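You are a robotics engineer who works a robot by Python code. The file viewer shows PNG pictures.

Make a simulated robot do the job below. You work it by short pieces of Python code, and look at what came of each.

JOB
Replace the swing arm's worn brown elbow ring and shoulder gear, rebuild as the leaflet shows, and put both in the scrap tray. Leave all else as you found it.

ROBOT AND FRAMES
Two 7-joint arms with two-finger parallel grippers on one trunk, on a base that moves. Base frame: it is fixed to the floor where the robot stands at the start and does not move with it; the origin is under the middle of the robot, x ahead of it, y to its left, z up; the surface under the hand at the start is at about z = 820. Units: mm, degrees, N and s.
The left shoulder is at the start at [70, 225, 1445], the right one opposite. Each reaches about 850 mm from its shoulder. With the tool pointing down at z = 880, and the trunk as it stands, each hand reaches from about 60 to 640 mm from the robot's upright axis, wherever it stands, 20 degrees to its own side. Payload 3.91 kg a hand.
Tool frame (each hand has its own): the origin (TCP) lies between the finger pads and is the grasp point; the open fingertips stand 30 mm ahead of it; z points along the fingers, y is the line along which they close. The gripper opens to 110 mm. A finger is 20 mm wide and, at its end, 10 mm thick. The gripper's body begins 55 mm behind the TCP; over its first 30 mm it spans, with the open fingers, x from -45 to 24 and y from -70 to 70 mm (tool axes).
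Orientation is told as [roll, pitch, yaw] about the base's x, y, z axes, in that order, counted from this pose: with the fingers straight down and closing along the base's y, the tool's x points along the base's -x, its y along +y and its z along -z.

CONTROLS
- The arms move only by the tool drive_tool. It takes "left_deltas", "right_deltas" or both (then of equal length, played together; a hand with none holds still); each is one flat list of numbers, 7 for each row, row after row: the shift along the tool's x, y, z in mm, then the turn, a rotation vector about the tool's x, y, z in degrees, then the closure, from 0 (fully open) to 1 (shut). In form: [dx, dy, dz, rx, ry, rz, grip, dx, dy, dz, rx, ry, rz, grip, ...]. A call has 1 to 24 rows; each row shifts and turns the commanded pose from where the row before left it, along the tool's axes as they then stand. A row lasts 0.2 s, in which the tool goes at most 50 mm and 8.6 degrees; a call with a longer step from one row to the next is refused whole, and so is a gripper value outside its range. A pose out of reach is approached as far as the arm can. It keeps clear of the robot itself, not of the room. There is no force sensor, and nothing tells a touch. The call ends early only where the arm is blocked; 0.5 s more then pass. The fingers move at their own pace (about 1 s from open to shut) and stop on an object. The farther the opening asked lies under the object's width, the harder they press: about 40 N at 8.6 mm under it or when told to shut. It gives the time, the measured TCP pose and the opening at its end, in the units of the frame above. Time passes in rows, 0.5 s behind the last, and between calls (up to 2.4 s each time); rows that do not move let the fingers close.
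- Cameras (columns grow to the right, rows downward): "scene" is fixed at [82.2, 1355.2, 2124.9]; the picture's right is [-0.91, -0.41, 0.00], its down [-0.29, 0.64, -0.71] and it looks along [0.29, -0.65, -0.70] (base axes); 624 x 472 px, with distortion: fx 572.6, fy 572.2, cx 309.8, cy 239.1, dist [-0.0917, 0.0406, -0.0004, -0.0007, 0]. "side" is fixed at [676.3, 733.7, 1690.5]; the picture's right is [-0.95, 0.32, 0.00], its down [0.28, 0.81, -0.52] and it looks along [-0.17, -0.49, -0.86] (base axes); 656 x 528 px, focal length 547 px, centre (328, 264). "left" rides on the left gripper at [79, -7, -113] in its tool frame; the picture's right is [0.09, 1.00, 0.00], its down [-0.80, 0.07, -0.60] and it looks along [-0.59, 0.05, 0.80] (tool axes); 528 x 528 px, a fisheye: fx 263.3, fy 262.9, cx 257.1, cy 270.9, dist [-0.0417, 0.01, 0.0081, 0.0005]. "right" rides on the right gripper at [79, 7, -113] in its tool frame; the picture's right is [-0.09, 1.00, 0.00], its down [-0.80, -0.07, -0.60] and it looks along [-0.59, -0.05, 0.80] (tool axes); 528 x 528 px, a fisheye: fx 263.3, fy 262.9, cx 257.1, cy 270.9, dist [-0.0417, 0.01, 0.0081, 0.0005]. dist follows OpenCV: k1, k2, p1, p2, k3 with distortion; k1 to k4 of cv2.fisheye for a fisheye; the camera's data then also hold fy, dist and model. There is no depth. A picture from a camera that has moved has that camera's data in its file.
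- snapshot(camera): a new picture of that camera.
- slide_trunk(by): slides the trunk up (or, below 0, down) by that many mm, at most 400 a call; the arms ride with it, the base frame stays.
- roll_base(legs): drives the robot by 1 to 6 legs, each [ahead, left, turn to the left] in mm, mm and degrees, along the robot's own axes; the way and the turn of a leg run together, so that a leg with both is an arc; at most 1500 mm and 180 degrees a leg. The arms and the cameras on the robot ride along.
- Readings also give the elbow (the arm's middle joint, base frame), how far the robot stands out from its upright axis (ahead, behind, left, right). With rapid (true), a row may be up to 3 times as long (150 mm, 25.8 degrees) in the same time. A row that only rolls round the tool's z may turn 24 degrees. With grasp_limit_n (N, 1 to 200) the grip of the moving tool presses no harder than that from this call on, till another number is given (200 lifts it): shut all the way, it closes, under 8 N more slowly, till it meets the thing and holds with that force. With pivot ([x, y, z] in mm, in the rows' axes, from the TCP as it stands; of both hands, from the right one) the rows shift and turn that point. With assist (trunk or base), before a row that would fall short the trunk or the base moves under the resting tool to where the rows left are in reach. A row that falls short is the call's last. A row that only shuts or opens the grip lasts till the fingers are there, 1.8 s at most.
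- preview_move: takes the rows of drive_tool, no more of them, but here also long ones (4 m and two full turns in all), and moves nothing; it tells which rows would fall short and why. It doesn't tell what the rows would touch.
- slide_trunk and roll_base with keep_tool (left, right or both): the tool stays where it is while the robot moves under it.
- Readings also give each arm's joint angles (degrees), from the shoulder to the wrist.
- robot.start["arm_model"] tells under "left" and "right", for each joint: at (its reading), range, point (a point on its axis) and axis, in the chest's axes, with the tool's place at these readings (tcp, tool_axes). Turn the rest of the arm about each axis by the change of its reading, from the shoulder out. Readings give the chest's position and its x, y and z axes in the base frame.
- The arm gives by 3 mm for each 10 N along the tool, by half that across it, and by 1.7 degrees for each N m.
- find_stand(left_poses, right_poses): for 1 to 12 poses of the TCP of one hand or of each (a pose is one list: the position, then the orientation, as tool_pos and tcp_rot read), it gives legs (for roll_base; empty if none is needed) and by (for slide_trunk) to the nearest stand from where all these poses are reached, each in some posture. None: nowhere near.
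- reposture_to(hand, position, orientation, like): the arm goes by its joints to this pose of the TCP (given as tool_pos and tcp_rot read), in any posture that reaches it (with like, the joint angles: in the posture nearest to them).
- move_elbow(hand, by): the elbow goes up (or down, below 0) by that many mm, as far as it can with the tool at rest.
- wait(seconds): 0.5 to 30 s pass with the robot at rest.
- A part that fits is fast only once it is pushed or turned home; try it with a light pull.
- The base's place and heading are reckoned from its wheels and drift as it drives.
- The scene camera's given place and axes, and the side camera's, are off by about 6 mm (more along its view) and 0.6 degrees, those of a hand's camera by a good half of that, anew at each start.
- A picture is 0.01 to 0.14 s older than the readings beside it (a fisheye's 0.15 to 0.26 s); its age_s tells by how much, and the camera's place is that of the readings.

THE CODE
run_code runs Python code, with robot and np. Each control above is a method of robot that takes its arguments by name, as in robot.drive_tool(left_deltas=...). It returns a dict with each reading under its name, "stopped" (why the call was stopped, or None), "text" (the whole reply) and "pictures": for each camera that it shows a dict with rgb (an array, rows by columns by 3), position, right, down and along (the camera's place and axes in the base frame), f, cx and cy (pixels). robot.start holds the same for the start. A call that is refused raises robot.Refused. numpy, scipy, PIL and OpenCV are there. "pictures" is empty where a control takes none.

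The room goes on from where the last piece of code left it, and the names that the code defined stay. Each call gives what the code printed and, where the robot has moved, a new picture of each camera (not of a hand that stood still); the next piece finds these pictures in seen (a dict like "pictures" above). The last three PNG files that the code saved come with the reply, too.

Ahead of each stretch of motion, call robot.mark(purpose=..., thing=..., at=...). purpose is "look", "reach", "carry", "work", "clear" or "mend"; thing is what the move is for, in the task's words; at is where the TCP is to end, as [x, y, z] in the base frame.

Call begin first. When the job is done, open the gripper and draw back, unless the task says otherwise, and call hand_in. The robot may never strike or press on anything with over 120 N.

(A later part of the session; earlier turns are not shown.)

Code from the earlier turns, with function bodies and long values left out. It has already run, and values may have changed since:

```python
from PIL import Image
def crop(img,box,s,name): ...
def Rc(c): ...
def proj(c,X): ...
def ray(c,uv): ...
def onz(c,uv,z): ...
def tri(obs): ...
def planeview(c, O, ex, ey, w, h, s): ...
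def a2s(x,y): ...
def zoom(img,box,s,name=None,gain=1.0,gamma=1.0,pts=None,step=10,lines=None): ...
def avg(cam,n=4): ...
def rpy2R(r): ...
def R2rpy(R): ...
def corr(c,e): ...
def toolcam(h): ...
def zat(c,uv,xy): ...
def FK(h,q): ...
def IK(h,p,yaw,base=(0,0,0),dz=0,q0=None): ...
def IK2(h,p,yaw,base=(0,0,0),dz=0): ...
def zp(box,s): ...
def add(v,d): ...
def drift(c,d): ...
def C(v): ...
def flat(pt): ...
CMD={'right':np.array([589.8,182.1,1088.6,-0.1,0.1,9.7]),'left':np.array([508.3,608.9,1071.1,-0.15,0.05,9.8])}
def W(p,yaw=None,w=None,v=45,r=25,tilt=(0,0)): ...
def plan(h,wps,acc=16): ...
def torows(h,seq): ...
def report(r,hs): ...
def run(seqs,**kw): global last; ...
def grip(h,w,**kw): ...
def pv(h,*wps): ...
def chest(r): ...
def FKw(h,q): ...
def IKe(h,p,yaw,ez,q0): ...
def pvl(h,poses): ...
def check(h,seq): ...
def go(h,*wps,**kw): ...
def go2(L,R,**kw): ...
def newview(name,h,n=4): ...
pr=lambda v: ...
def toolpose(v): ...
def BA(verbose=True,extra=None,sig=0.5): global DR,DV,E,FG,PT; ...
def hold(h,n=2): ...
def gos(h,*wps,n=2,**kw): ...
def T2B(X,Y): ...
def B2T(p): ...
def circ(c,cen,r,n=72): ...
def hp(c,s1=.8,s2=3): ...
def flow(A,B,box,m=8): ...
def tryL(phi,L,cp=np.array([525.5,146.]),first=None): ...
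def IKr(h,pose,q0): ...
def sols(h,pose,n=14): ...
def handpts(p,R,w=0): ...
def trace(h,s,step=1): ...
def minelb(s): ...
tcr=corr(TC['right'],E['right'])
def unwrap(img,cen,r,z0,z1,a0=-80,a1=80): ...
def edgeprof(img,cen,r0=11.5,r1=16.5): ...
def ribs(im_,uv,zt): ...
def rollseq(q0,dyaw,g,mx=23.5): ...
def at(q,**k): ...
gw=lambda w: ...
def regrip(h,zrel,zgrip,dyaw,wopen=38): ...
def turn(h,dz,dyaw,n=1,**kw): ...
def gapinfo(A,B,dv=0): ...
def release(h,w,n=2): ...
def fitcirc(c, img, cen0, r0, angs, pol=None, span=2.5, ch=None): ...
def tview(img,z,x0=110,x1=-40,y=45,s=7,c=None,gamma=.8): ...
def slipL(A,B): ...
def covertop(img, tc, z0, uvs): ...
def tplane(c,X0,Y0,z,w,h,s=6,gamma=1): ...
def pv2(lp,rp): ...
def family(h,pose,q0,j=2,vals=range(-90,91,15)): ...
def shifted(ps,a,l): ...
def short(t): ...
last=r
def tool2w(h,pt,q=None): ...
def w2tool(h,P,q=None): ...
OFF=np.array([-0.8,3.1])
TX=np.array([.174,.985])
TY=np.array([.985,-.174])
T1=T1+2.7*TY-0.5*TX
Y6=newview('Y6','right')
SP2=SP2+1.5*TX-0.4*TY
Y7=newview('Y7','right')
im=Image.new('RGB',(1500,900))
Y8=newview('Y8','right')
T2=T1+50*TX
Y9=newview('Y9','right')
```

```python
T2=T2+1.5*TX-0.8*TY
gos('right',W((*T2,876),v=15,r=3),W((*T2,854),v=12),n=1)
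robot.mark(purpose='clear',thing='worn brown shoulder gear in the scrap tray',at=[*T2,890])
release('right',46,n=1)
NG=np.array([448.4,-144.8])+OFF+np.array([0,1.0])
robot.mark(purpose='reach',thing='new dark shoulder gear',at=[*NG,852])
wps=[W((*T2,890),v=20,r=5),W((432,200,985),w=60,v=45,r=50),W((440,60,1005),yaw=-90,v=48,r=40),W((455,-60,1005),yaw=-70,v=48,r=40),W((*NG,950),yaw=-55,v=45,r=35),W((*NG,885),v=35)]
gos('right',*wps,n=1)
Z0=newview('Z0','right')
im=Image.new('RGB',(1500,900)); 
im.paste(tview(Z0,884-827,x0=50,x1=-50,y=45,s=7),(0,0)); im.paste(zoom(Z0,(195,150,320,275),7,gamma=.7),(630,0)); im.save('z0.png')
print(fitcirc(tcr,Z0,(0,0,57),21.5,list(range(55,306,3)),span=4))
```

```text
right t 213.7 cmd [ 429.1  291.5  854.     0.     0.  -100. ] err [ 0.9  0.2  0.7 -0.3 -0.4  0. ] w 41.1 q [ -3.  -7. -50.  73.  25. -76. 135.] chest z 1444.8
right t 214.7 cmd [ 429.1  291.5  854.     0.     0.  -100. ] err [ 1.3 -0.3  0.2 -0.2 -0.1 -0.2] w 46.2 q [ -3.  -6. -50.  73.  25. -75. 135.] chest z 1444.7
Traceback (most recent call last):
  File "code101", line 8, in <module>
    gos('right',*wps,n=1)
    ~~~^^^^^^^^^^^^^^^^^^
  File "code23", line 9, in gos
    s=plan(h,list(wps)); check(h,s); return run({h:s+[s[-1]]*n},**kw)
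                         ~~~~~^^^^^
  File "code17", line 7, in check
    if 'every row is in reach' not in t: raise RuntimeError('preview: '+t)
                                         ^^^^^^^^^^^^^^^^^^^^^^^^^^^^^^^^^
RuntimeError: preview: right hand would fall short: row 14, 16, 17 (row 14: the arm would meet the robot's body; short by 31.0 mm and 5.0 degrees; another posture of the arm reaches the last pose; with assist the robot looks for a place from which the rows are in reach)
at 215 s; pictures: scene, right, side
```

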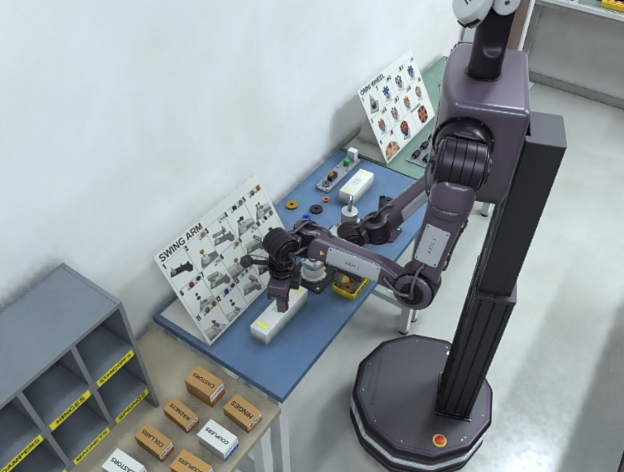

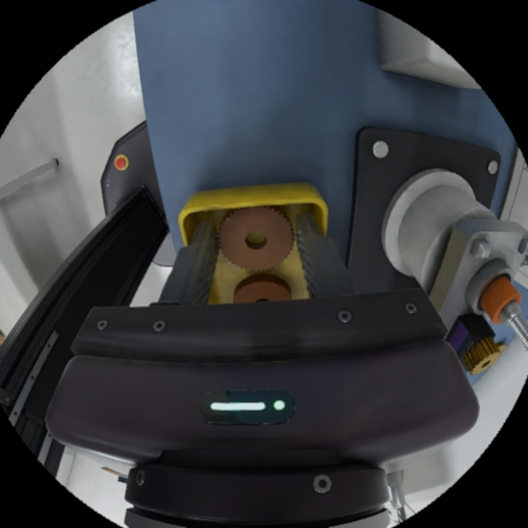

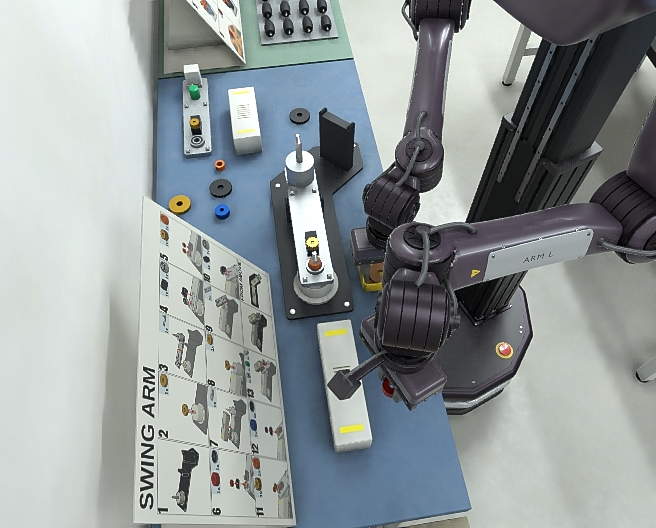

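```python
def tryw(h,wps):
    s=plan(h,wps)
    try: check(h,s); return 'ok %d'%len(s)
    except RuntimeError as e: return str(e)[:170]
for y1,y2,y3 in [(-100,-100,-100),(-100,-90,-70),(-90,-70,-55),(-80,-50,-30),(-60,-30,-10),(-100,-100,-55),(-100,-80,-20),(-120,-130,-145)]:
    wps=[W((*T2,890),v=20,r=5),W((432,200,985),w=60,v=45,r=50),W((440,60,1005),yaw=y1,v=48,r=40),W((455,-60,1005),yaw=y2,v=48,r=40),W((*NG,950),yaw=y3,v=45,r=35),W((*NG,851),v=35)]
    print(y1,y2,y3,tryw('right',wps))
wps=[W((*T2,890),v=20,r=5),W((432,200,985),w=60,v=45,r=50),W((440,60,1005),yaw=-90,v=48,r=40),W((455,-60,1005),yaw=-70,v=48,r=40),W((*NG,950),yaw=-55,v=45,r=35),W((*NG,851),v=35)]
trace('right',plan('right',wps))
```

```text
-100 -100 -100 preview: right hand would fall short: row 14, 15, 16, 17, 18 (row 14: the arm would meet the robot's body; short by 9.0 mm and 0.0 degrees; another posture of the arm rea
-100 -90 -70 preview: right hand would fall short: row 14, 15, 16, 17, 18 (row 14: the arm would meet the robot's body; short by 18.0 mm and 4.0 degrees; another posture of the arm re
-90 -70 -55 preview: right hand would fall short: row 14, 16, 17, 18 (row 14: the arm would meet the robot's body; short by 32.0 mm and 5.0 degrees; another posture of the arm reache
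-80 -50 -30 preview: right hand would fall short: row 15, 17, 18, 19 (row 15: the arm would meet the robot's body; short by 38.0 mm and 8.0 degrees; another posture of the arm reache
-60 -30 -10 preview: right hand would fall short: row 16, 18, 19, 20, 21 (row 16: the arm would meet the robot's body; short by 32.0 mm and 7.0 degrees; another posture of the arm re
-100 -100 -55 preview: right hand would fall short: row 16, 18, 19, 20, 21 (row 16: the arm would meet the robot's body; short by 8.0 mm and 4.0 degrees; another posture of the arm rea
-100 -80 -20 preview: right hand would fall short: row 17, 20, 21, 22, 23 (row 17: the arm would meet the robot's body; short by 13.0 mm and 8.0 degrees; another posture of the arm re
-120 -130 -145 preview: right hand would fall short: row 14, 15, 16, 17, 18 (row 14: the arm would meet the robot's body; short by 5.0 mm and 1.0 degrees; another posture of the arm rea
1 [ 429.  292.  865.    0.    0. -100.] 0.0 [ -2.  -6. -51.  75.  26. -77. 135.] [ 241.    6. 1148.]
2 [ 429.  292.  883.    0.    0. -100.] 0.0 [ -2.  -4. -53.  79.  27. -81. 135.] [ 243.   -0. 1147.]
3 [ 429.  288.  894.    0.    0. -100.] 0.0 [ -2.  -3. -53.  82.  28. -83. 135.] [ 244.   -7. 1146.]
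4 [ 430.  273.  909.    0.    0. -100.] 0.0 [ -3.  -0. -54.  87.  29. -85. 135.] [ 244.  -23. 1145.]
5 [ 430.  248.  935.    0.    0. -100.] 0.0 [ -4.   5. -54.  96.  30. -90. 134.] [ 243.  -50. 1145.]
6 [ 432.  217.  965.    0.    0. -100.] 0.0 [ -5.  11. -53. 106.  30. -95. 133.] [ 242.  -81. 1147.]
7 [433. 177. 986.   0.   0. -98.] 0.0 [ -8.  16. -49. 114.  30. -98. 129.] [ 230. -110. 1154.]
8 [436. 131. 995.   0.   0. -95.] 0.0 [-15.  19. -41. 120.  29. -97. 120.] [ 203. -133. 1163.]
9 [ 439.   84. 1001.    0.    0.  -92.] 0.0 [-23.  19. -31. 125.  29. -97. 109.] [ 169. -143. 1174.]
10 [ 443.   37. 1005.    0.    0.  -86.] 0.0 [-30.  15. -20. 128.  28. -95.  93.] [ 133. -132. 1184.]
11 [ 449.   -9. 1005.    0.    0.  -78.] 0.0 [-34.   7.  -7. 129.  25. -95.  74.] [ 106. -101. 1188.]
12 [ 453.  -56. 1000.    0.    0.  -71.] 0.0 [-34.  -2.   5. 128.  21. -94.  54.] [  96.  -59. 1186.]
13 [452. -95. 981.   0.   0. -63.] 0.0 [-32. -10.  16. 124.  16. -91.  38.] [ 102.  -17. 1183.]
14 [ 449. -128.  954.    0.    0.  -57.] 0.0 [-27. -16.  27. 119.  11. -88.  25.] [ 120.   12. 1178.]
15 [ 448. -140.  922.    0.    0.  -55.] 0.0 [-24. -17.  31. 113.   8. -83.  21.] [ 132.   22. 1175.]
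16 [ 448. -141.  888.    0.    0.  -55.] 0.0 [-22. -18.  33. 106.   7. -78.  21.] [ 141.   24. 1171.]
17 [ 448. -141.  862.    0.    0.  -55.] 0.0 [-21. -17.  34. 101.   7. -74.  21.] [ 149.   24. 1168.]
18 [ 448. -141.  851.    0.    0.  -55.] 0.0 [-20. -17.  35.  99.   6. -73.  21.] [ 152.   23. 1167.]
at 215 s; pictures: scene, side
```

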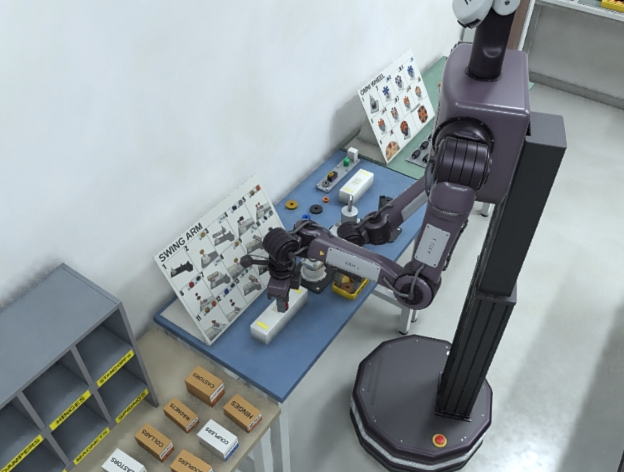

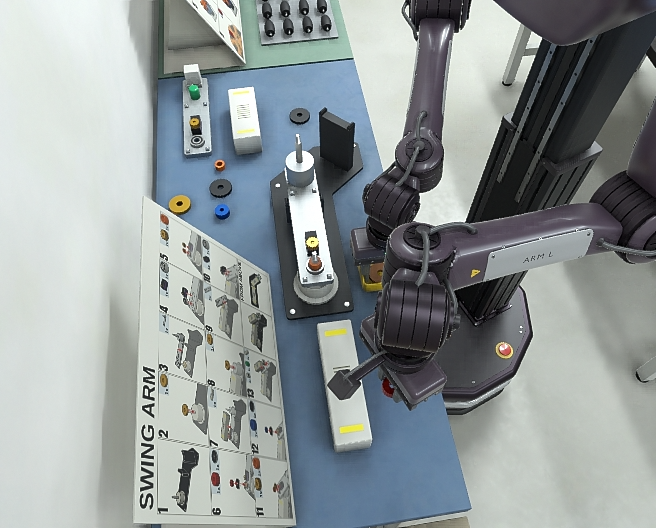

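```python
for y0,y1,y2,y3 in [(-110,-140,-170,-190),(-120,-160,-190,-190),(-120,-160,-200,-235),(-130,-170,-170,-145),(-100,-100,-140,-190),(-90,-50,-10,20),(-90,-50,0,60)]:
    wps=[W((*T2,890),v=20,r=5),W((432,200,985),yaw=y0,w=60,v=45,r=50),W((440,60,1005),yaw=y1,v=48,r=40),W((455,-60,1005),yaw=y2,v=48,r=40),W((*NG,950),yaw=y3,v=45,r=35),W((*NG,851),v=35)]
    print(y0,y1,y2,y3,tryw('right',wps))
for x1,x2 in [(400,400),(380,380),(450,500)]:
  for y3 in (-100,-55,-145):
    wps=[W((*T2,890),v=20,r=5),W((420,200,985),w=60,v=45,r=50),W((x1,60,1005),v=48,r=40),W((x2,-80,1000),yaw=(y3-100)/2,v=48,r=40),W((*NG,930),yaw=y3,v=45,r=35),W((*NG,851),v=35)]
    print(x1,x2,y3,tryw('right',wps))
family('right',np.array([*NG,851,0,0,-100]),np.array([-29,29,0,99,-49,-56,168.]),j=4,vals=range(-80,85,16));
```

```text
-110 -140 -170 -190 preview: right hand would fall short: row 17, 18, 19, 20 (row 17: the arm would meet the robot's body; short by 23.0 mm and 2.0 degrees; another posture of the arm reache
-120 -160 -190 -190 preview: right hand would fall short: row 18, 19, 20, 21 (row 18: the arm would meet the robot's body; short by 22.0 mm and 0.0 degrees; another posture of the arm reache
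-120 -160 -200 -235 preview: right hand would fall short: row 21, 22, 23, 24 (row 21: the arm would meet the robot's body; short by 21.0 mm and 2.0 degrees; another posture of the arm reache
-130 -170 -170 -145 preview: right hand would fall short: row 18, 19, 20, 21 (row 18: the arm would meet the robot's body; short by 27.0 mm and 3.0 degrees; another posture of the arm reache
-100 -100 -140 -190 preview: right hand would fall short: row 21, 22, 23, 24 (row 21: the arm would meet the robot's body; short by 27.0 mm and 3.0 degrees; another posture of the arm reache
-90 -50 -10 20 preview: right hand would fall short: row 17, 20, 21, 22, 23 (row 17: the arm would meet the robot's body; short by 17.0 mm and 5.0 degrees; another posture of the arm re
-90 -50 0 60 preview: right hand would fall short: row 16, 21, 22, 23, 24 (row 16: the arm would meet the robot's body; short by 18.0 mm and 11.0 degrees; another posture of the arm r
400 400 -100 preview: right hand would fall short: row 13, 15, 16, 17, 18 (row 13: the arm would meet the robot's body; short by 10.0 mm and 0.0 degrees; another posture of the arm re
400 400 -55 preview: right hand would fall short: row 14, 16, 17, 18, 19 (row 14: the arm would meet the robot's body; short by 21.0 mm and 5.0 degrees; another posture of the arm re
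400 400 -145 preview: right hand would fall short: row 15, 16, 17, 18, 19 (row 15: the arm would meet the robot's body; short by 22.0 mm and 5.0 degrees; another posture of the arm re
380 380 -100 preview: right hand would fall short: row 13, 15, 16, 17, 18 (row 13: the arm would meet the robot's body; short by 29.0 mm and 0.0 degrees; another posture of the arm re
380 380 -55 preview: right hand would fall short: row 13, 15, 16, 17, 18, 19 (row 13: the arm would meet the robot's body; short by 11.0 mm and 2.0 degrees; another posture of the ar
380 380 -145 preview: right hand would fall short: row 15, 16, 17, 18, 19 (row 15: the arm would meet the robot's body; short by 39.0 mm and 8.0 degrees; another posture of the arm re
450 500 -100 preview: right hand would fall short: row 14, 15, 16, 17, 18 (row 14: the arm would meet the robot's body; short by 4.0 mm and 0.0 degrees; another posture of the arm rea
450 500 -55 preview: right hand would fall short: row 15, 16, 17, 18, 19 (row 15: the arm would meet the robot's body; short by 23.0 mm and 5.0 degrees; another posture of the arm re
450 500 -145 preview: right hand would fall short: row 16, 17, 18, 19 (row 16: the arm would meet the robot's body; short by 33.0 mm and 5.0 degrees; another posture of the arm reache
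   [-29.  11.  21.  95. -48. -63. 140.] elbow [ 137. -126. 1180.]
   [-26.  -3.  30.  97. -32. -70. 112.] elbow [ 132.  -55. 1168.]
   [-24. -10.  32.  99. -16. -72.  92.] elbow [ 136.  -16. 1167.]
   [-21. -15.  34.  99.   0. -73.  73.] elbow [ 147.   13. 1167.]
   [-17. -20.  36.  99.  16. -72.  54.] elbow [ 164.   38. 1167.]
at 215 s; pictures: scene, side
```

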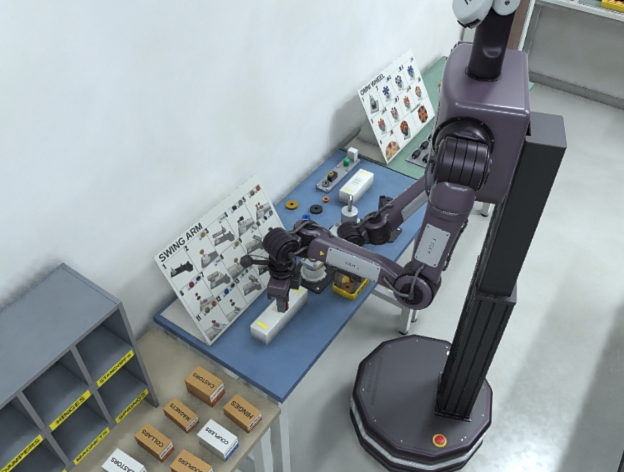

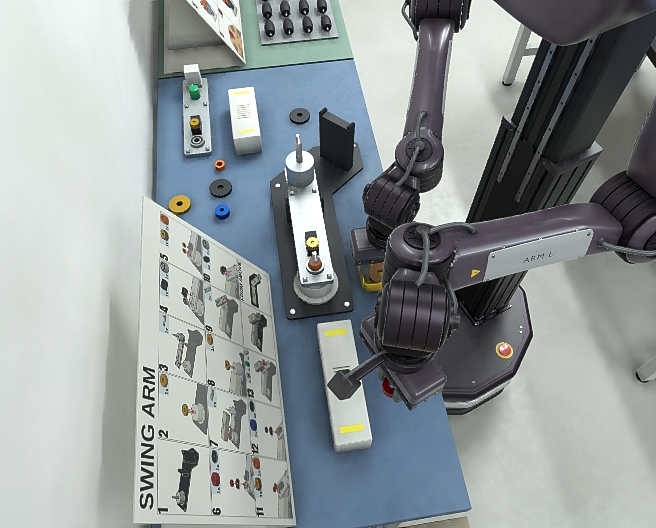

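```python
qn=np.array(last['right_joint angles'],float)
for zs,ze,ye in [(1040,1030,-70),(1040,1030,-100)]:
    s=plan('right',[W((*T2,890),v=20,r=5),W((425,235,985),w=60,v=45,r=50),W((420,150,zs),v=45)])
    q=qn.copy()
    for p_,g in s: e,q=IKr('right',p_,q)
    print('start',q.round())
    sols=family('right',np.array([*NG,ze,0,0,ye]),np.array([-29,20,10,120,-49,-90,130.]),j=4,vals=[-60,-50,-40,-30])
    for qe in sols[:]:
        P_=np.array([FKw('right',q+(qe-q)*t)[0] for t in np.linspace(0,1,9)]); print(qe.round(),P_.round().tolist())
        q2=qe.copy()
        for z_ in np.linspace(ze,851,6): e,q2=IKr('right',np.array([*NG,z_,0,0,ye]),q2)
        print('   bottom',q2.round(),FKw('right',q2)[2][3].round())
```

```text
start [  -7.   23.  -51.  126.   32. -106.  133.]
start [  -7.   23.  -51.  126.   32. -106.  133.]
at 215 s; pictures: none, as the robot has not moved
```

```python
for ze,ye in [(1030,-70),(980,-70),(900,-70),(851,-70)]:
    print(ze,ye); family('right',np.array([*NG,ze,0,0,ye]),np.array([-29,20,10,110,-30,-80,100.]),j=1,vals=[-10,0,10,20,30,40,50])
```

```text
1030 -70
   [ -29.  -10.   25.  130.   20. -101.   33.] elbow [ 116.  -18. 1176.]
   [ -31.   -0.   17.  129.   43. -103.   23.] elbow [ 114.  -68. 1178.]
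   [ -31.   10.   10.  128.   62. -106.   15.] elbow [ 123. -117. 1183.]
   [ -31.   20.    4.  126.   78. -110.   10.] elbow [ 139. -163. 1194.]
980 -70
   [-28. -10.  22. 122.  35. -93.  22.] elbow [ 121.  -16. 1174.]
   [-27.  -0.  13. 119.  65. -96.   3.] elbow [ 133.  -64. 1169.]
   [ -26.    9.    6.  116.   84. -101.   -5.] elbow [ 147. -108. 1171.]
900 -70
   [-25. -10.  37. 107. -40. -78.  81.] elbow [ 133.  -18. 1168.]
   [-26.   0.  34. 104. -62. -74. 109.] elbow [ 137.  -70. 1168.]
   [-28.  10.  28. 103. -68. -68. 125.] elbow [ 139. -120. 1177.]
   [-30.  20.  21. 103. -69. -61. 137.] elbow [ 146. -168. 1193.]
   [-31.  30.  14. 103. -67. -54. 146.] elbow [ 159. -211. 1215.]
   [-32.  40.   6. 104. -63. -48. 154.] elbow [ 179. -249. 1241.]
   [-31.  50.  -2. 104. -59. -42. 161.] elbow [ 206. -279. 1269.]
851 -70
   [-24. -10.  32.  99. -16. -72.  62.] elbow [ 136.  -16. 1167.]
   [-27.   0.  28.  97. -36. -69.  89.] elbow [ 132.  -69. 1170.]
   [-29.  10.  22.  95. -47. -64. 108.] elbow [ 136. -119. 1178.]
   [-30.  20.  15.  95. -52. -58. 123.] elbow [ 147. -166. 1192.]
   [-30.  30.   7.  95. -53. -52. 135.] elbow [ 165. -208. 1211.]
   [-29.  40.  -2.  95. -51. -45. 145.] elbow [ 190. -244. 1233.]
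   [-25.  50. -13.  95. -48. -39. 155.] elbow [ 223. -274. 1259.]
at 215 s; pictures: none, as the robot has not moved
```

```python
import itertools
res=[]
for yd,xd,ya,yb,yc in itertools.product([-75,-95],[440,460],[-100,-130],[-70,-30],[-55,-10]):
    if yc<yb: continue
    wps=[W((*T2,890),v=20,r=5),W((432,200,985),w=60,v=45,r=50),W((440,60,1003),yaw=ya,v=48,r=40),W((xd,yd+10,1000),yaw=ya,v=48,r=30),W((xd,yd,895),yaw=yb,v=45,r=25),W((*NG,885),yaw=yc,v=45,r=10),W((*NG,851),v=35)]
    t_=tryw('right',wps); print(yd,xd,ya,yb,yc,t_[36:125] if 'ok' not in t_[:3] else t_)
```

```text
-75 440 -100 -70 -55 : row 14, 15, 16, 17, 18, 19, 20, 21, 22 (row 14: the arm would meet the robot's body; sh
-75 440 -100 -70 -10 : row 13, 14, 15, 16, 17, 18, 19, 20, 21, 22, 23, 24 (row 13: the arm would meet the robo
-75 440 -100 -30 -10 : row 15, 16, 17, 18, 19, 20, 21, 22, 23, 24 (row 15: the arm would meet the robot's body
-75 440 -130 -70 -55 : row 16, 17, 18, 19, 20, 21, 22, 23, 24 (row 16: the arm would meet the robot's body; sh
-75 440 -130 -70 -10 : row 13, 14, 15, 16, 17, 18, 19, 20, 21, 22, 23, 24 (row 13: the arm would meet the robo
-75 440 -130 -30 -10 : row 15, 16, 17, 18, 19, 20, 21, 22, 23, 24 (row 15: the arm would meet the robot's body
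-75 460 -100 -70 -55 : row 15, 16, 17, 18, 19, 20, 21, 22 (row 15: the arm would meet the robot's body; short 
-75 460 -100 -70 -10 : row 13, 14, 15, 16, 17, 18, 19, 20, 21, 22, 23, 24 (row 13: the arm would meet the robo
-75 460 -100 -30 -10 : row 16, 17, 18, 19, 20, 21, 22, 23, 24 (row 16: the arm would meet the robot's body; sh
-75 460 -130 -70 -55 : row 17, 18, 19, 20, 21, 22, 23, 24 (row 17: the arm would meet the robot's body; short 
-75 460 -130 -70 -10 : row 14, 15, 16, 17, 18, 19, 20, 21, 22, 23, 24 (row 14: the arm would meet the robot's 
-75 460 -130 -30 -10 : row 16, 17, 18, 19, 20, 21, 22, 23, 24 (row 16: the arm would meet the robot's body; sh
-95 440 -100 -70 -55 : row 14, 16, 17, 18, 19, 20, 21, 22 (row 14: the arm would meet the robot's body; short 
-95 440 -100 -70 -10 : row 13, 14, 15, 16, 17, 18, 19, 20, 21, 22, 23, 24 (row 13: the arm would meet the robo
-95 440 -100 -30 -10 : row 14, 16, 17, 18, 19, 20, 21, 22, 23, 24 (row 14: the arm would meet the robot's body
-95 440 -130 -70 -55 : row 15, 16, 17, 18, 19, 20, 21, 22, 23, 24 (row 15: the arm would meet the robot's body
-95 440 -130 -70 -10 : row 12, 13, 14, 15, 16, 17, 18, 19, 20, 21, 22, 23, 24 (row 12: the arm would meet the 
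-95 440 -130 -30 -10 : row 14, 15, 16, 17, 18, 19, 20, 21, 22, 23, 24 (row 14: the arm would meet the robot's 
-95 460 -100 -70 -55 : row 15, 16, 17, 18, 19, 20, 22 (row 15: the arm would meet the robot's body; short by 2
-95 460 -100 -70 -10 : row 13, 14, 15, 16, 17, 18, 19, 20, 21, 22, 23, 24 (row 13: the arm would meet the robo
-95 460 -100 -30 -10 : row 16, 17, 18, 19, 20, 21, 22, 23, 24 (row 16: the arm would meet the robot's body; sh
-95 460 -130 -70 -55 : row 16, 17, 18, 19, 20, 21, 22, 23, 24 (row 16: the arm would meet the robot's body; sh
-95 460 -130 -70 -10 : row 13, 14, 15, 16, 17, 18, 19, 20, 21, 22, 23, 24 (row 13: the arm would meet the robo
-95 460 -130 -30 -10 : row 15, 16, 17, 18, 19, 20, 21, 22, 23, 24 (row 15: the arm would meet the robot's body
at 215 s; pictures: scene, side
```

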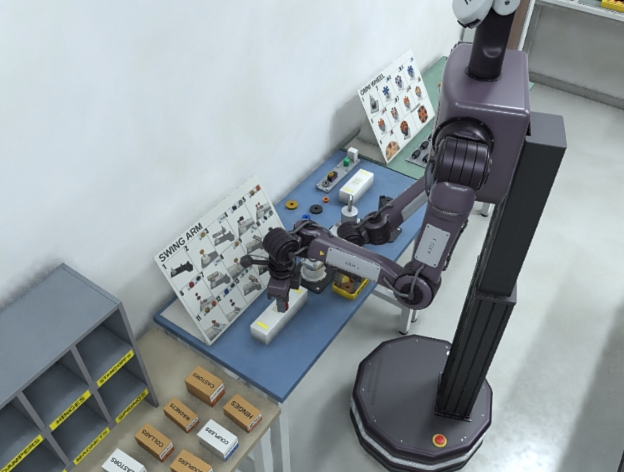

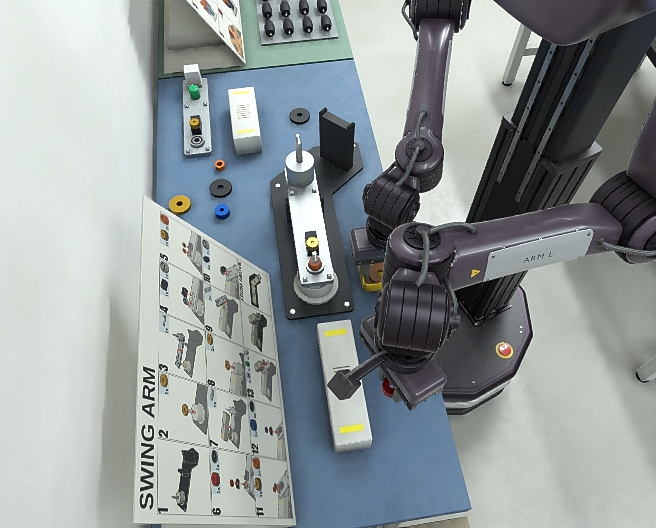

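```python
for t1,t2,t3 in [((0,-15),(0,-25),(0,-12)),((0,-20),(0,-30),(0,-20)),((10,0),(20,0),(15,0)),((-10,0),(-20,0),(-15,0)),((10,-15),(15,-25),(10,-12)),((-10,-15),(-15,-25),(-10,-12))]:
  for y3 in (-100,-55):
    wps=[W((*T2,890),v=20,r=5),W((432,200,985),w=60,v=36,r=50),W((450,60,1005),v=36,r=40,tilt=t1),W((470,-70,1000),yaw=(y3-100)/2,v=36,r=40,tilt=t2),W((NG[0]+5,NG[1],925),yaw=y3,v=36,r=25,tilt=t3),W((*NG,880),v=30,r=10),W((*NG,851),v=30)]
    t_=tryw('right',wps); print(t1,t2,t3,y3,t_[36:140] if 'ok' not in t_[:3] else t_)
```

```text
(0, -15) (0, -25) (0, -12) -100 ok 23
(0, -15) (0, -25) (0, -12) -55 ok 24
(0, -20) (0, -30) (0, -20) -100 ok 24
(0, -20) (0, -30) (0, -20) -55 ok 25
(10, 0) (20, 0) (15, 0) -100 ok 23
(10, 0) (20, 0) (15, 0) -55 ok 24
(-10, 0) (-20, 0) (-15, 0) -100 : row 19, 20, 21, 22, 23 (row 19: the arm would meet the robot's body; short by 6.0 mm and 2.0 degrees; 
(-10, 0) (-20, 0) (-15, 0) -55 ok 24
(10, -15) (15, -25) (10, -12) -100 ok 23
(10, -15) (15, -25) (10, -12) -55 ok 25
(-10, -15) (-15, -25) (-10, -12) -100 : row 12, 13, 20 (row 12: joint 6 at its end (1 is at the shoulder); short by 32.0 mm and 3.0 degrees; a
(-10, -15) (-15, -25) (-10, -12) -55 : row 12, 13 (row 12: joint 6 at its end (1 is at the shoulder); short by 15.0 mm and 2.0 degrees; anoth
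at 215 s; pictures: scene, side
```

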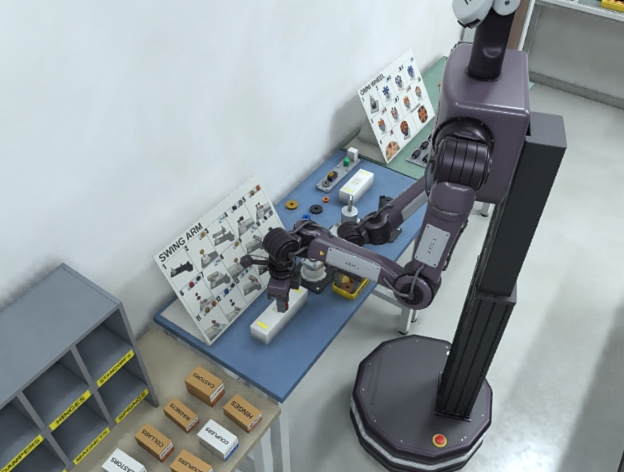

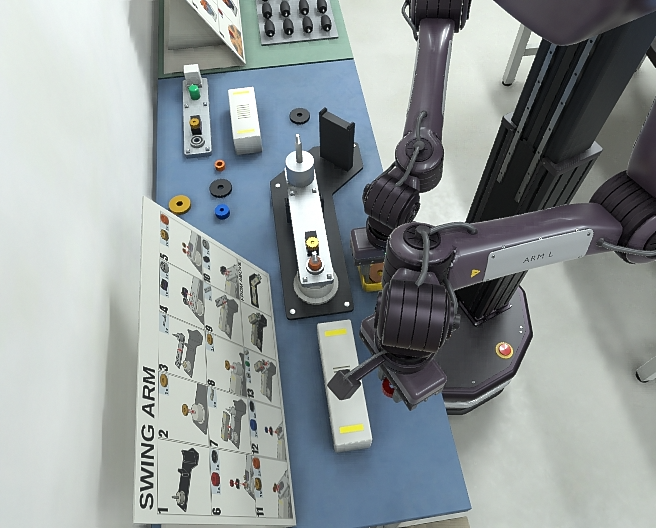

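```python
def wp_gear(zend): return [W((*T2,890),v=20,r=5),W((432,205,995),w=60,v=42,r=50),W((445,60,1025),v=42,r=40,tilt=(10,0)),W((468,-70,1020),v=42,r=40,tilt=(22,0)),W((NG[0]+5,NG[1],930),v=40,r=25,tilt=(15,0)),W((*NG,zend),v=30)]
print(tryw('right',wp_gear(880)+[W((*NG,851),v=30)]))
robot.mark(purpose='reach',thing='new dark shoulder gear',at=[*NG,852])
gos('right',*wp_gear(878),n=1)
Z0=newview('Z0','right')
im=Image.new('RGB',(1500,900)); 
im.paste(tview(Z0,877-827,x0=50,x1=-50,y=45,s=7),(0,0)); im.paste(zoom(Z0,(195,150,320,275),7,gamma=.7),(630,0)); im.save('z0.png')
print(fitcirc(tcr,Z0,(0,0,50),21.5,list(range(55,306,3)),span=4))
```

```text
ok 21
right t 220.1 cmd [ 447.6 -140.7  878.     0.     0.  -100. ] err [ 2.7 -2.5 -2.2  0.2  0.   0.2] w 60.2 q [-26.  -6.  33. 102. -37. -74. 113.] chest z 1445.4
Z0 cam in cmd frame [-4.1  1.3 -0.4] [-0.  -0.2 -0. ]
(array([-0. ,  0.3, 50. ]), np.float64(22.03), 0.36)
at 220 s; pictures: scene, right, side, z0.png
```

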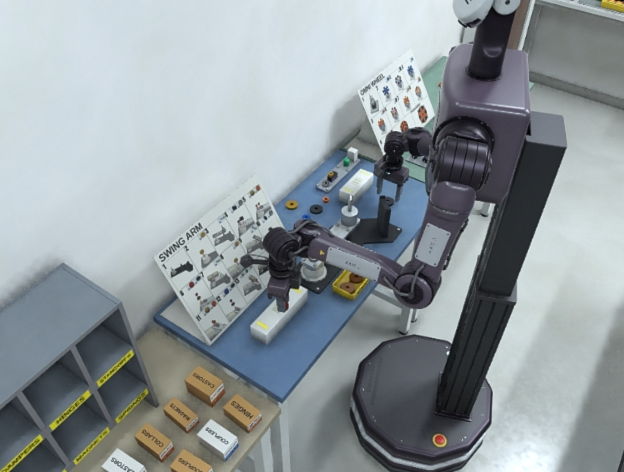

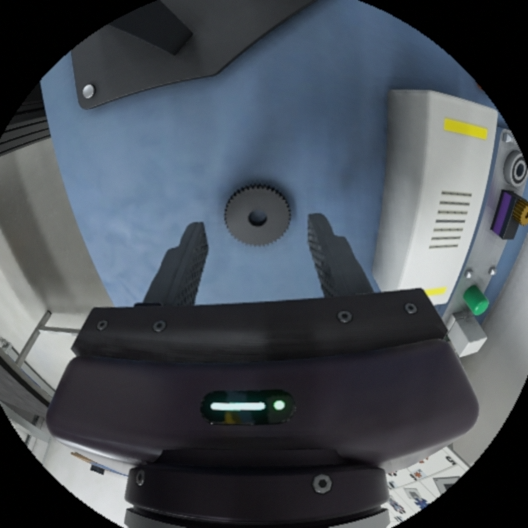

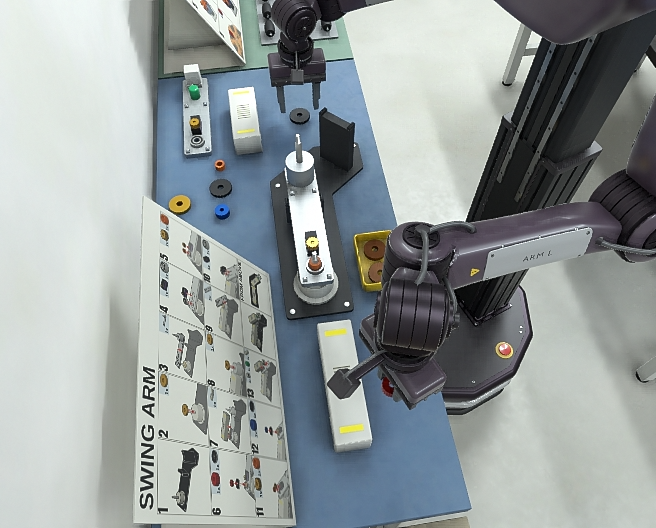

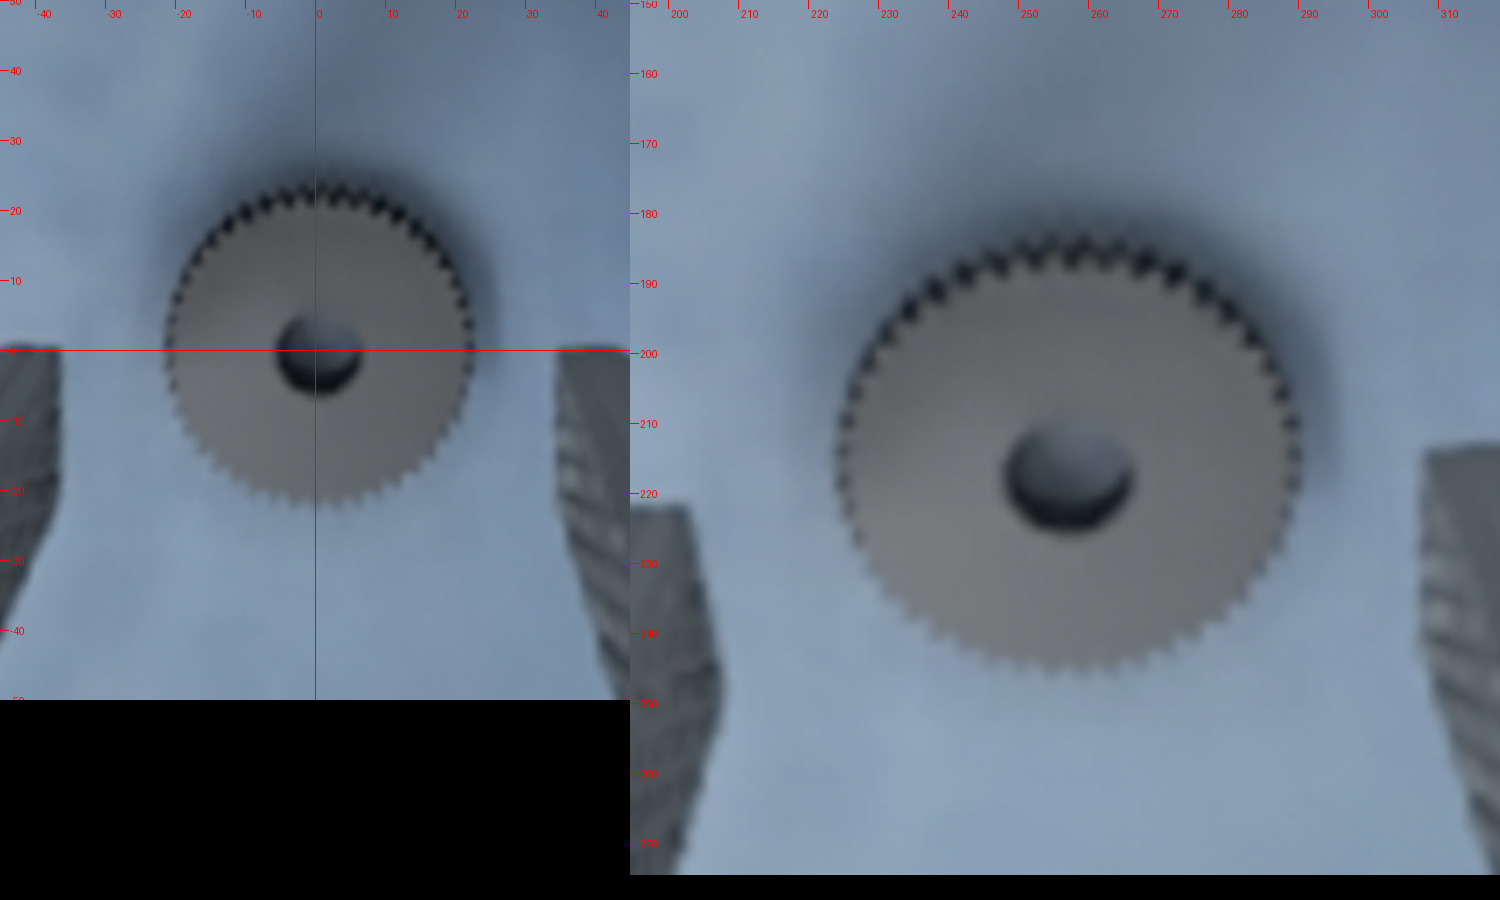

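```python
NG=NG+0.5*TY
gos('right',W((*NG,852.3),w=54,v=18),n=0)
grip('right',0)
Z1=newview('Z1','right')
print(flow(Y8,Z1,(240,222,274,250)))
print(fitcirc(tcr,Z1,(0,0,23),6.3,list(range(0,360,10)),span=2))
im=Image.new('RGB',(1500,900)); 
im.paste(tview(Z1,23,x0=50,x1=-50,y=45,s=7),(0,0)); im.paste(zoom(Z1,(195,160,320,285),7,gamma=.7),(630,0)); im.save('z1.png')
def wp_back(zend): return [W((*NG,885),v=25,r=10),W((NG[0]+5,NG[1],935),v=38,r=25,tilt=(15,0)),W((468,-70,1015),v=40,r=40,tilt=(22,0)),W((455,60,1025),v=42,r=40,tilt=(10,0)),W((*SP2,1010),v=42,r=30),W((*SP2,zend),v=25)]
print(tryw('right',wp_back(975)+[W((*SP2,940))]))
```

```text
right t 221.2 cmd [ 448.1 -140.8  852.3    0.     0.  -100. ] err [-0.5 -2.8 -1.   0.2 -0.1  0.1] w 54.2 q [-27.  -2.  30.  97. -33. -70. 113.] chest z 1445.4
right t 222.3 cmd [ 448.1 -140.8  852.3    0.     0.  -100. ] err [ 0.  -3.2 -0.8  0.1 -0.1  0.1] w 40.6 q [-26.  -2.  30.  97. -33. -70. 113.] chest z 1445.4
Z1 cam in cmd frame [-4.   1.1  1. ] [ 0.1 -0.1  0.1]
([0.52, -6.58], 0.28)
(array([-0.1, -0.1, 23. ]), np.float64(5.94), 0.17)
ok 21
at 222 s; pictures: scene, right, side, z1.png
```

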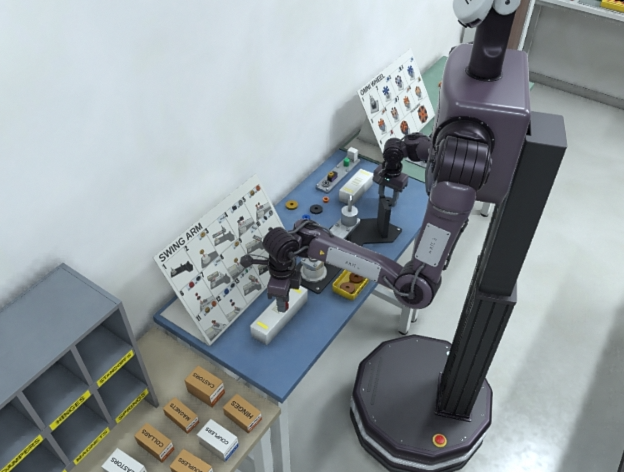

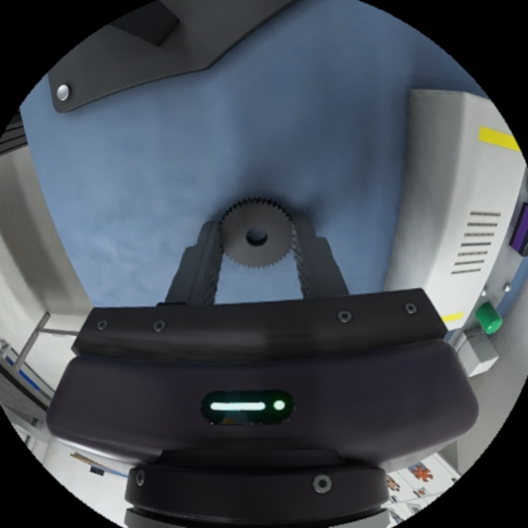

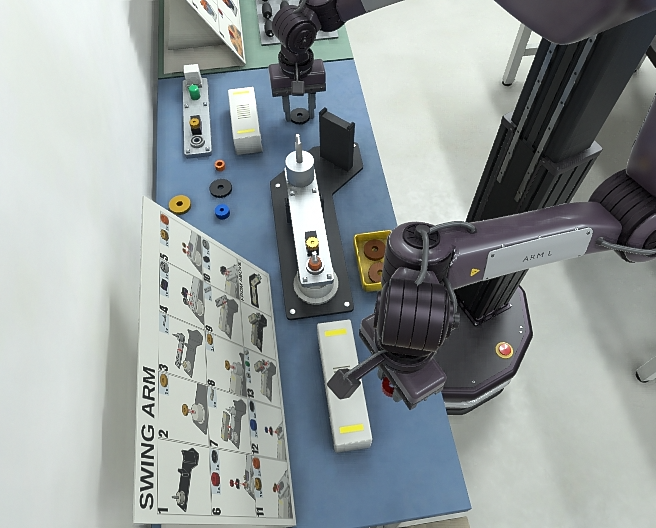

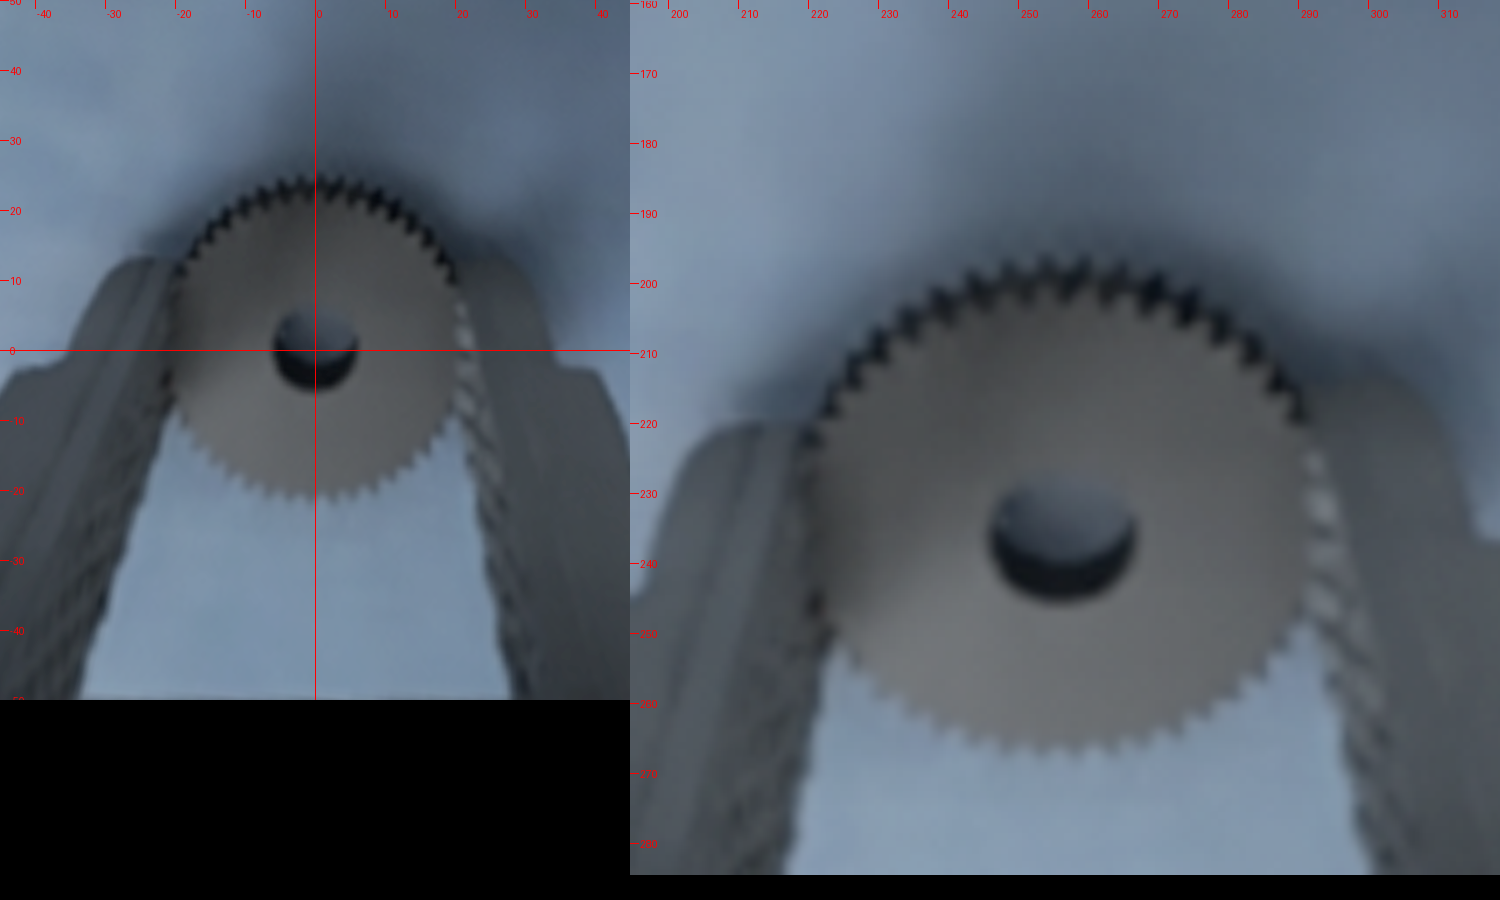

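```python
def wp_back(zend): return [W((*NG,885),v=25,r=10),W((NG[0]+5,NG[1],935),v=38,r=25,tilt=(15,0)),W((465,-70,1018),v=40,r=40,tilt=(22,0)),W((442,90,1028),v=42,r=40,tilt=(8,0)),W((*SP2,1012),v=42,r=28),W((*SP2,zend),v=25)]
print(tryw('right',wp_back(975)+[W((*SP2,940))]))
robot.mark(purpose='carry',thing='new dark gear to the shoulder post',at=[*SP2,944])
gos('right',*wp_back(973),n=2)
Z2=newview('Z2','right')
print(fitcirc(tcr,Z2,(0,0,23),6.3,list(range(0,360,10)),span=2), flow(Z1,Z2,(232,245,282,272)))
im=Image.new('RGB',(1500,900)); 
im.paste(tview(Z2,23,x0=50,x1=-50,y=45,s=7),(0,0)); im.paste(zoom(Z2,(195,150,320,275),7,gamma=.7),(630,0)); im.save('z2.png')
def feat(view,uv,zt): return onz(tcr,uv,zt)[:2]
```

```text
ok 21
right t 227.4 cmd [ 547.3  276.5  973.     0.     0.  -100. ] err [ 1.4 -2.4 -0.2 -0.1 -0.1 -0.1] w 40.6 q [  8.  -6. -38.  85.   9. -95. 140.] chest z 1444.8
Z2 cam in cmd frame [-4.2  2.6 -0.7] [0.1 0.2 0.1]
(array([ 0.3, -0. , 23. ]), np.float64(6.09), 0.13) ([0.13, -0.87], 0.5)
at 227 s; pictures: scene, right, side, z2.png
```

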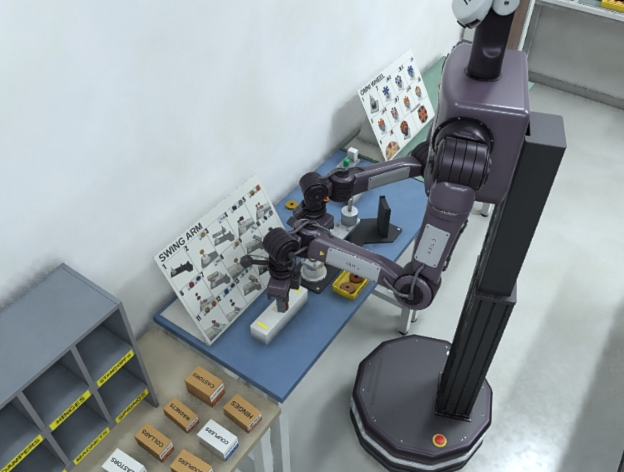

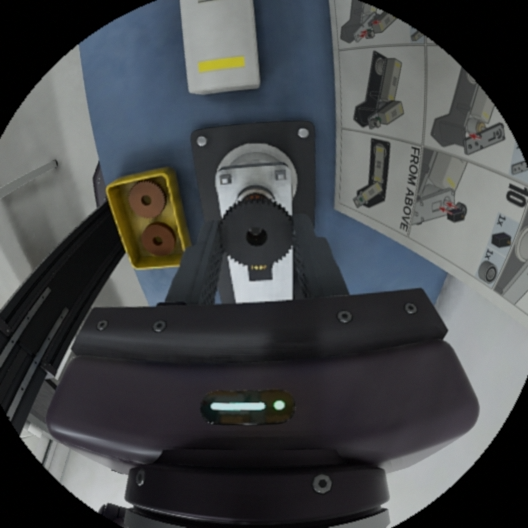

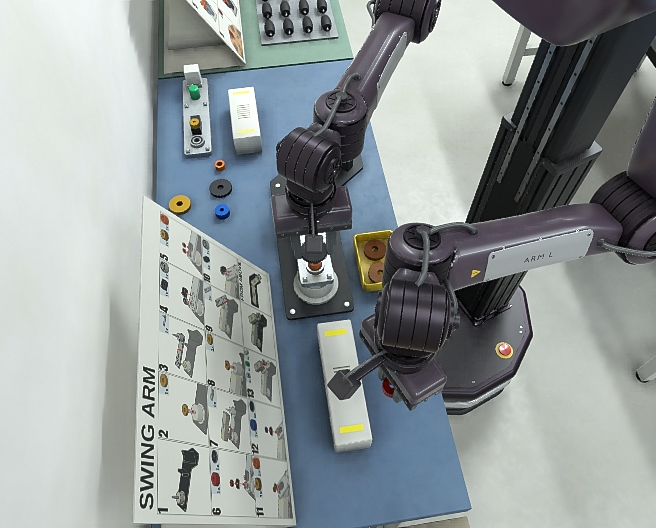

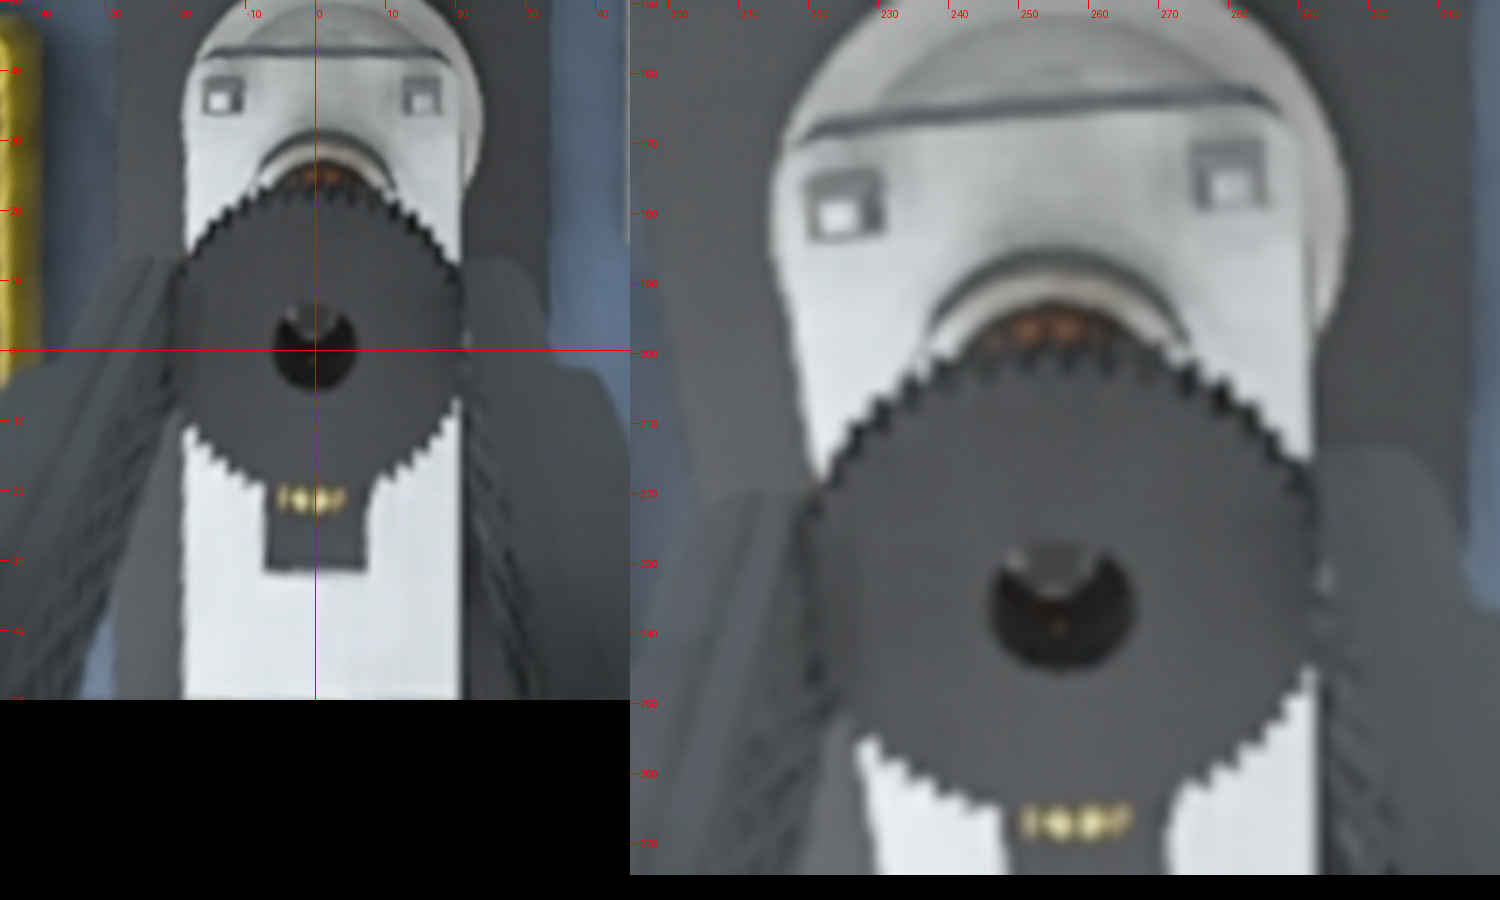

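```python
SP3=SP2-2.0*TX-0.8*TY
gos('right',W((*SP3,969),v=6,r=1),W((*SP3,955),v=7,r=1),W((*SP3,943.5),v=4.5),n=2)
Z3=newview('Z3','right')
print(fitcirc(tcr,Z3,(0,0,23),21.5,list(range(130,160,3))+list(range(200,231,3))+list(range(-50,51,3)),span=2), flow(Z2,Z3,(232,245,282,272)))
print('pinion',flow(Y8,Z3,(240,270,278,298)),'pegs',flow(Y8,Z3,(210,170,232,200)),flow(Y8,Z3,(275,168,297,196)),'post',flow(Y8,Z3,(246,240,268,262)),'screw',flow(Y8,Z3,(186,136,204,154)))
im=Image.new('RGB',(1500,900)); 
im.paste(zoom(Y8,(195,160,320,310),6,gamma=.7),(0,0)); im.paste(zoom(Z3,(195,160,320,310),6,gamma=.7),(750,0)); im.save('z3.png')
```

```text
right t 229.1 cmd [ 546.1  274.7  943.5    0.     0.  -100. ] err [ 1.7 -3.5 -0.3  0.   0.   0. ] w 40.6 q [  8.  -6. -38.  81.   9. -90. 139.] chest z 1445.1
Z3 cam in cmd frame [-3.4  2.4  0.4] [ 0.1  0.2 -0.1]
(array([ 0.7,  0. , 23. ]), np.float64(21.82), 0.62) ([2.84, 1.49], 0.33)
pinion ([0.94, -4.2], 0.96) pegs ([1.06, -3.5], 0.94) ([0.29, -3.51], 0.9) post ([0.98, -5.06], 0.93) screw ([0.59, -1.99], 0.99)
at 229 s; pictures: scene, right, side, z3.png
```

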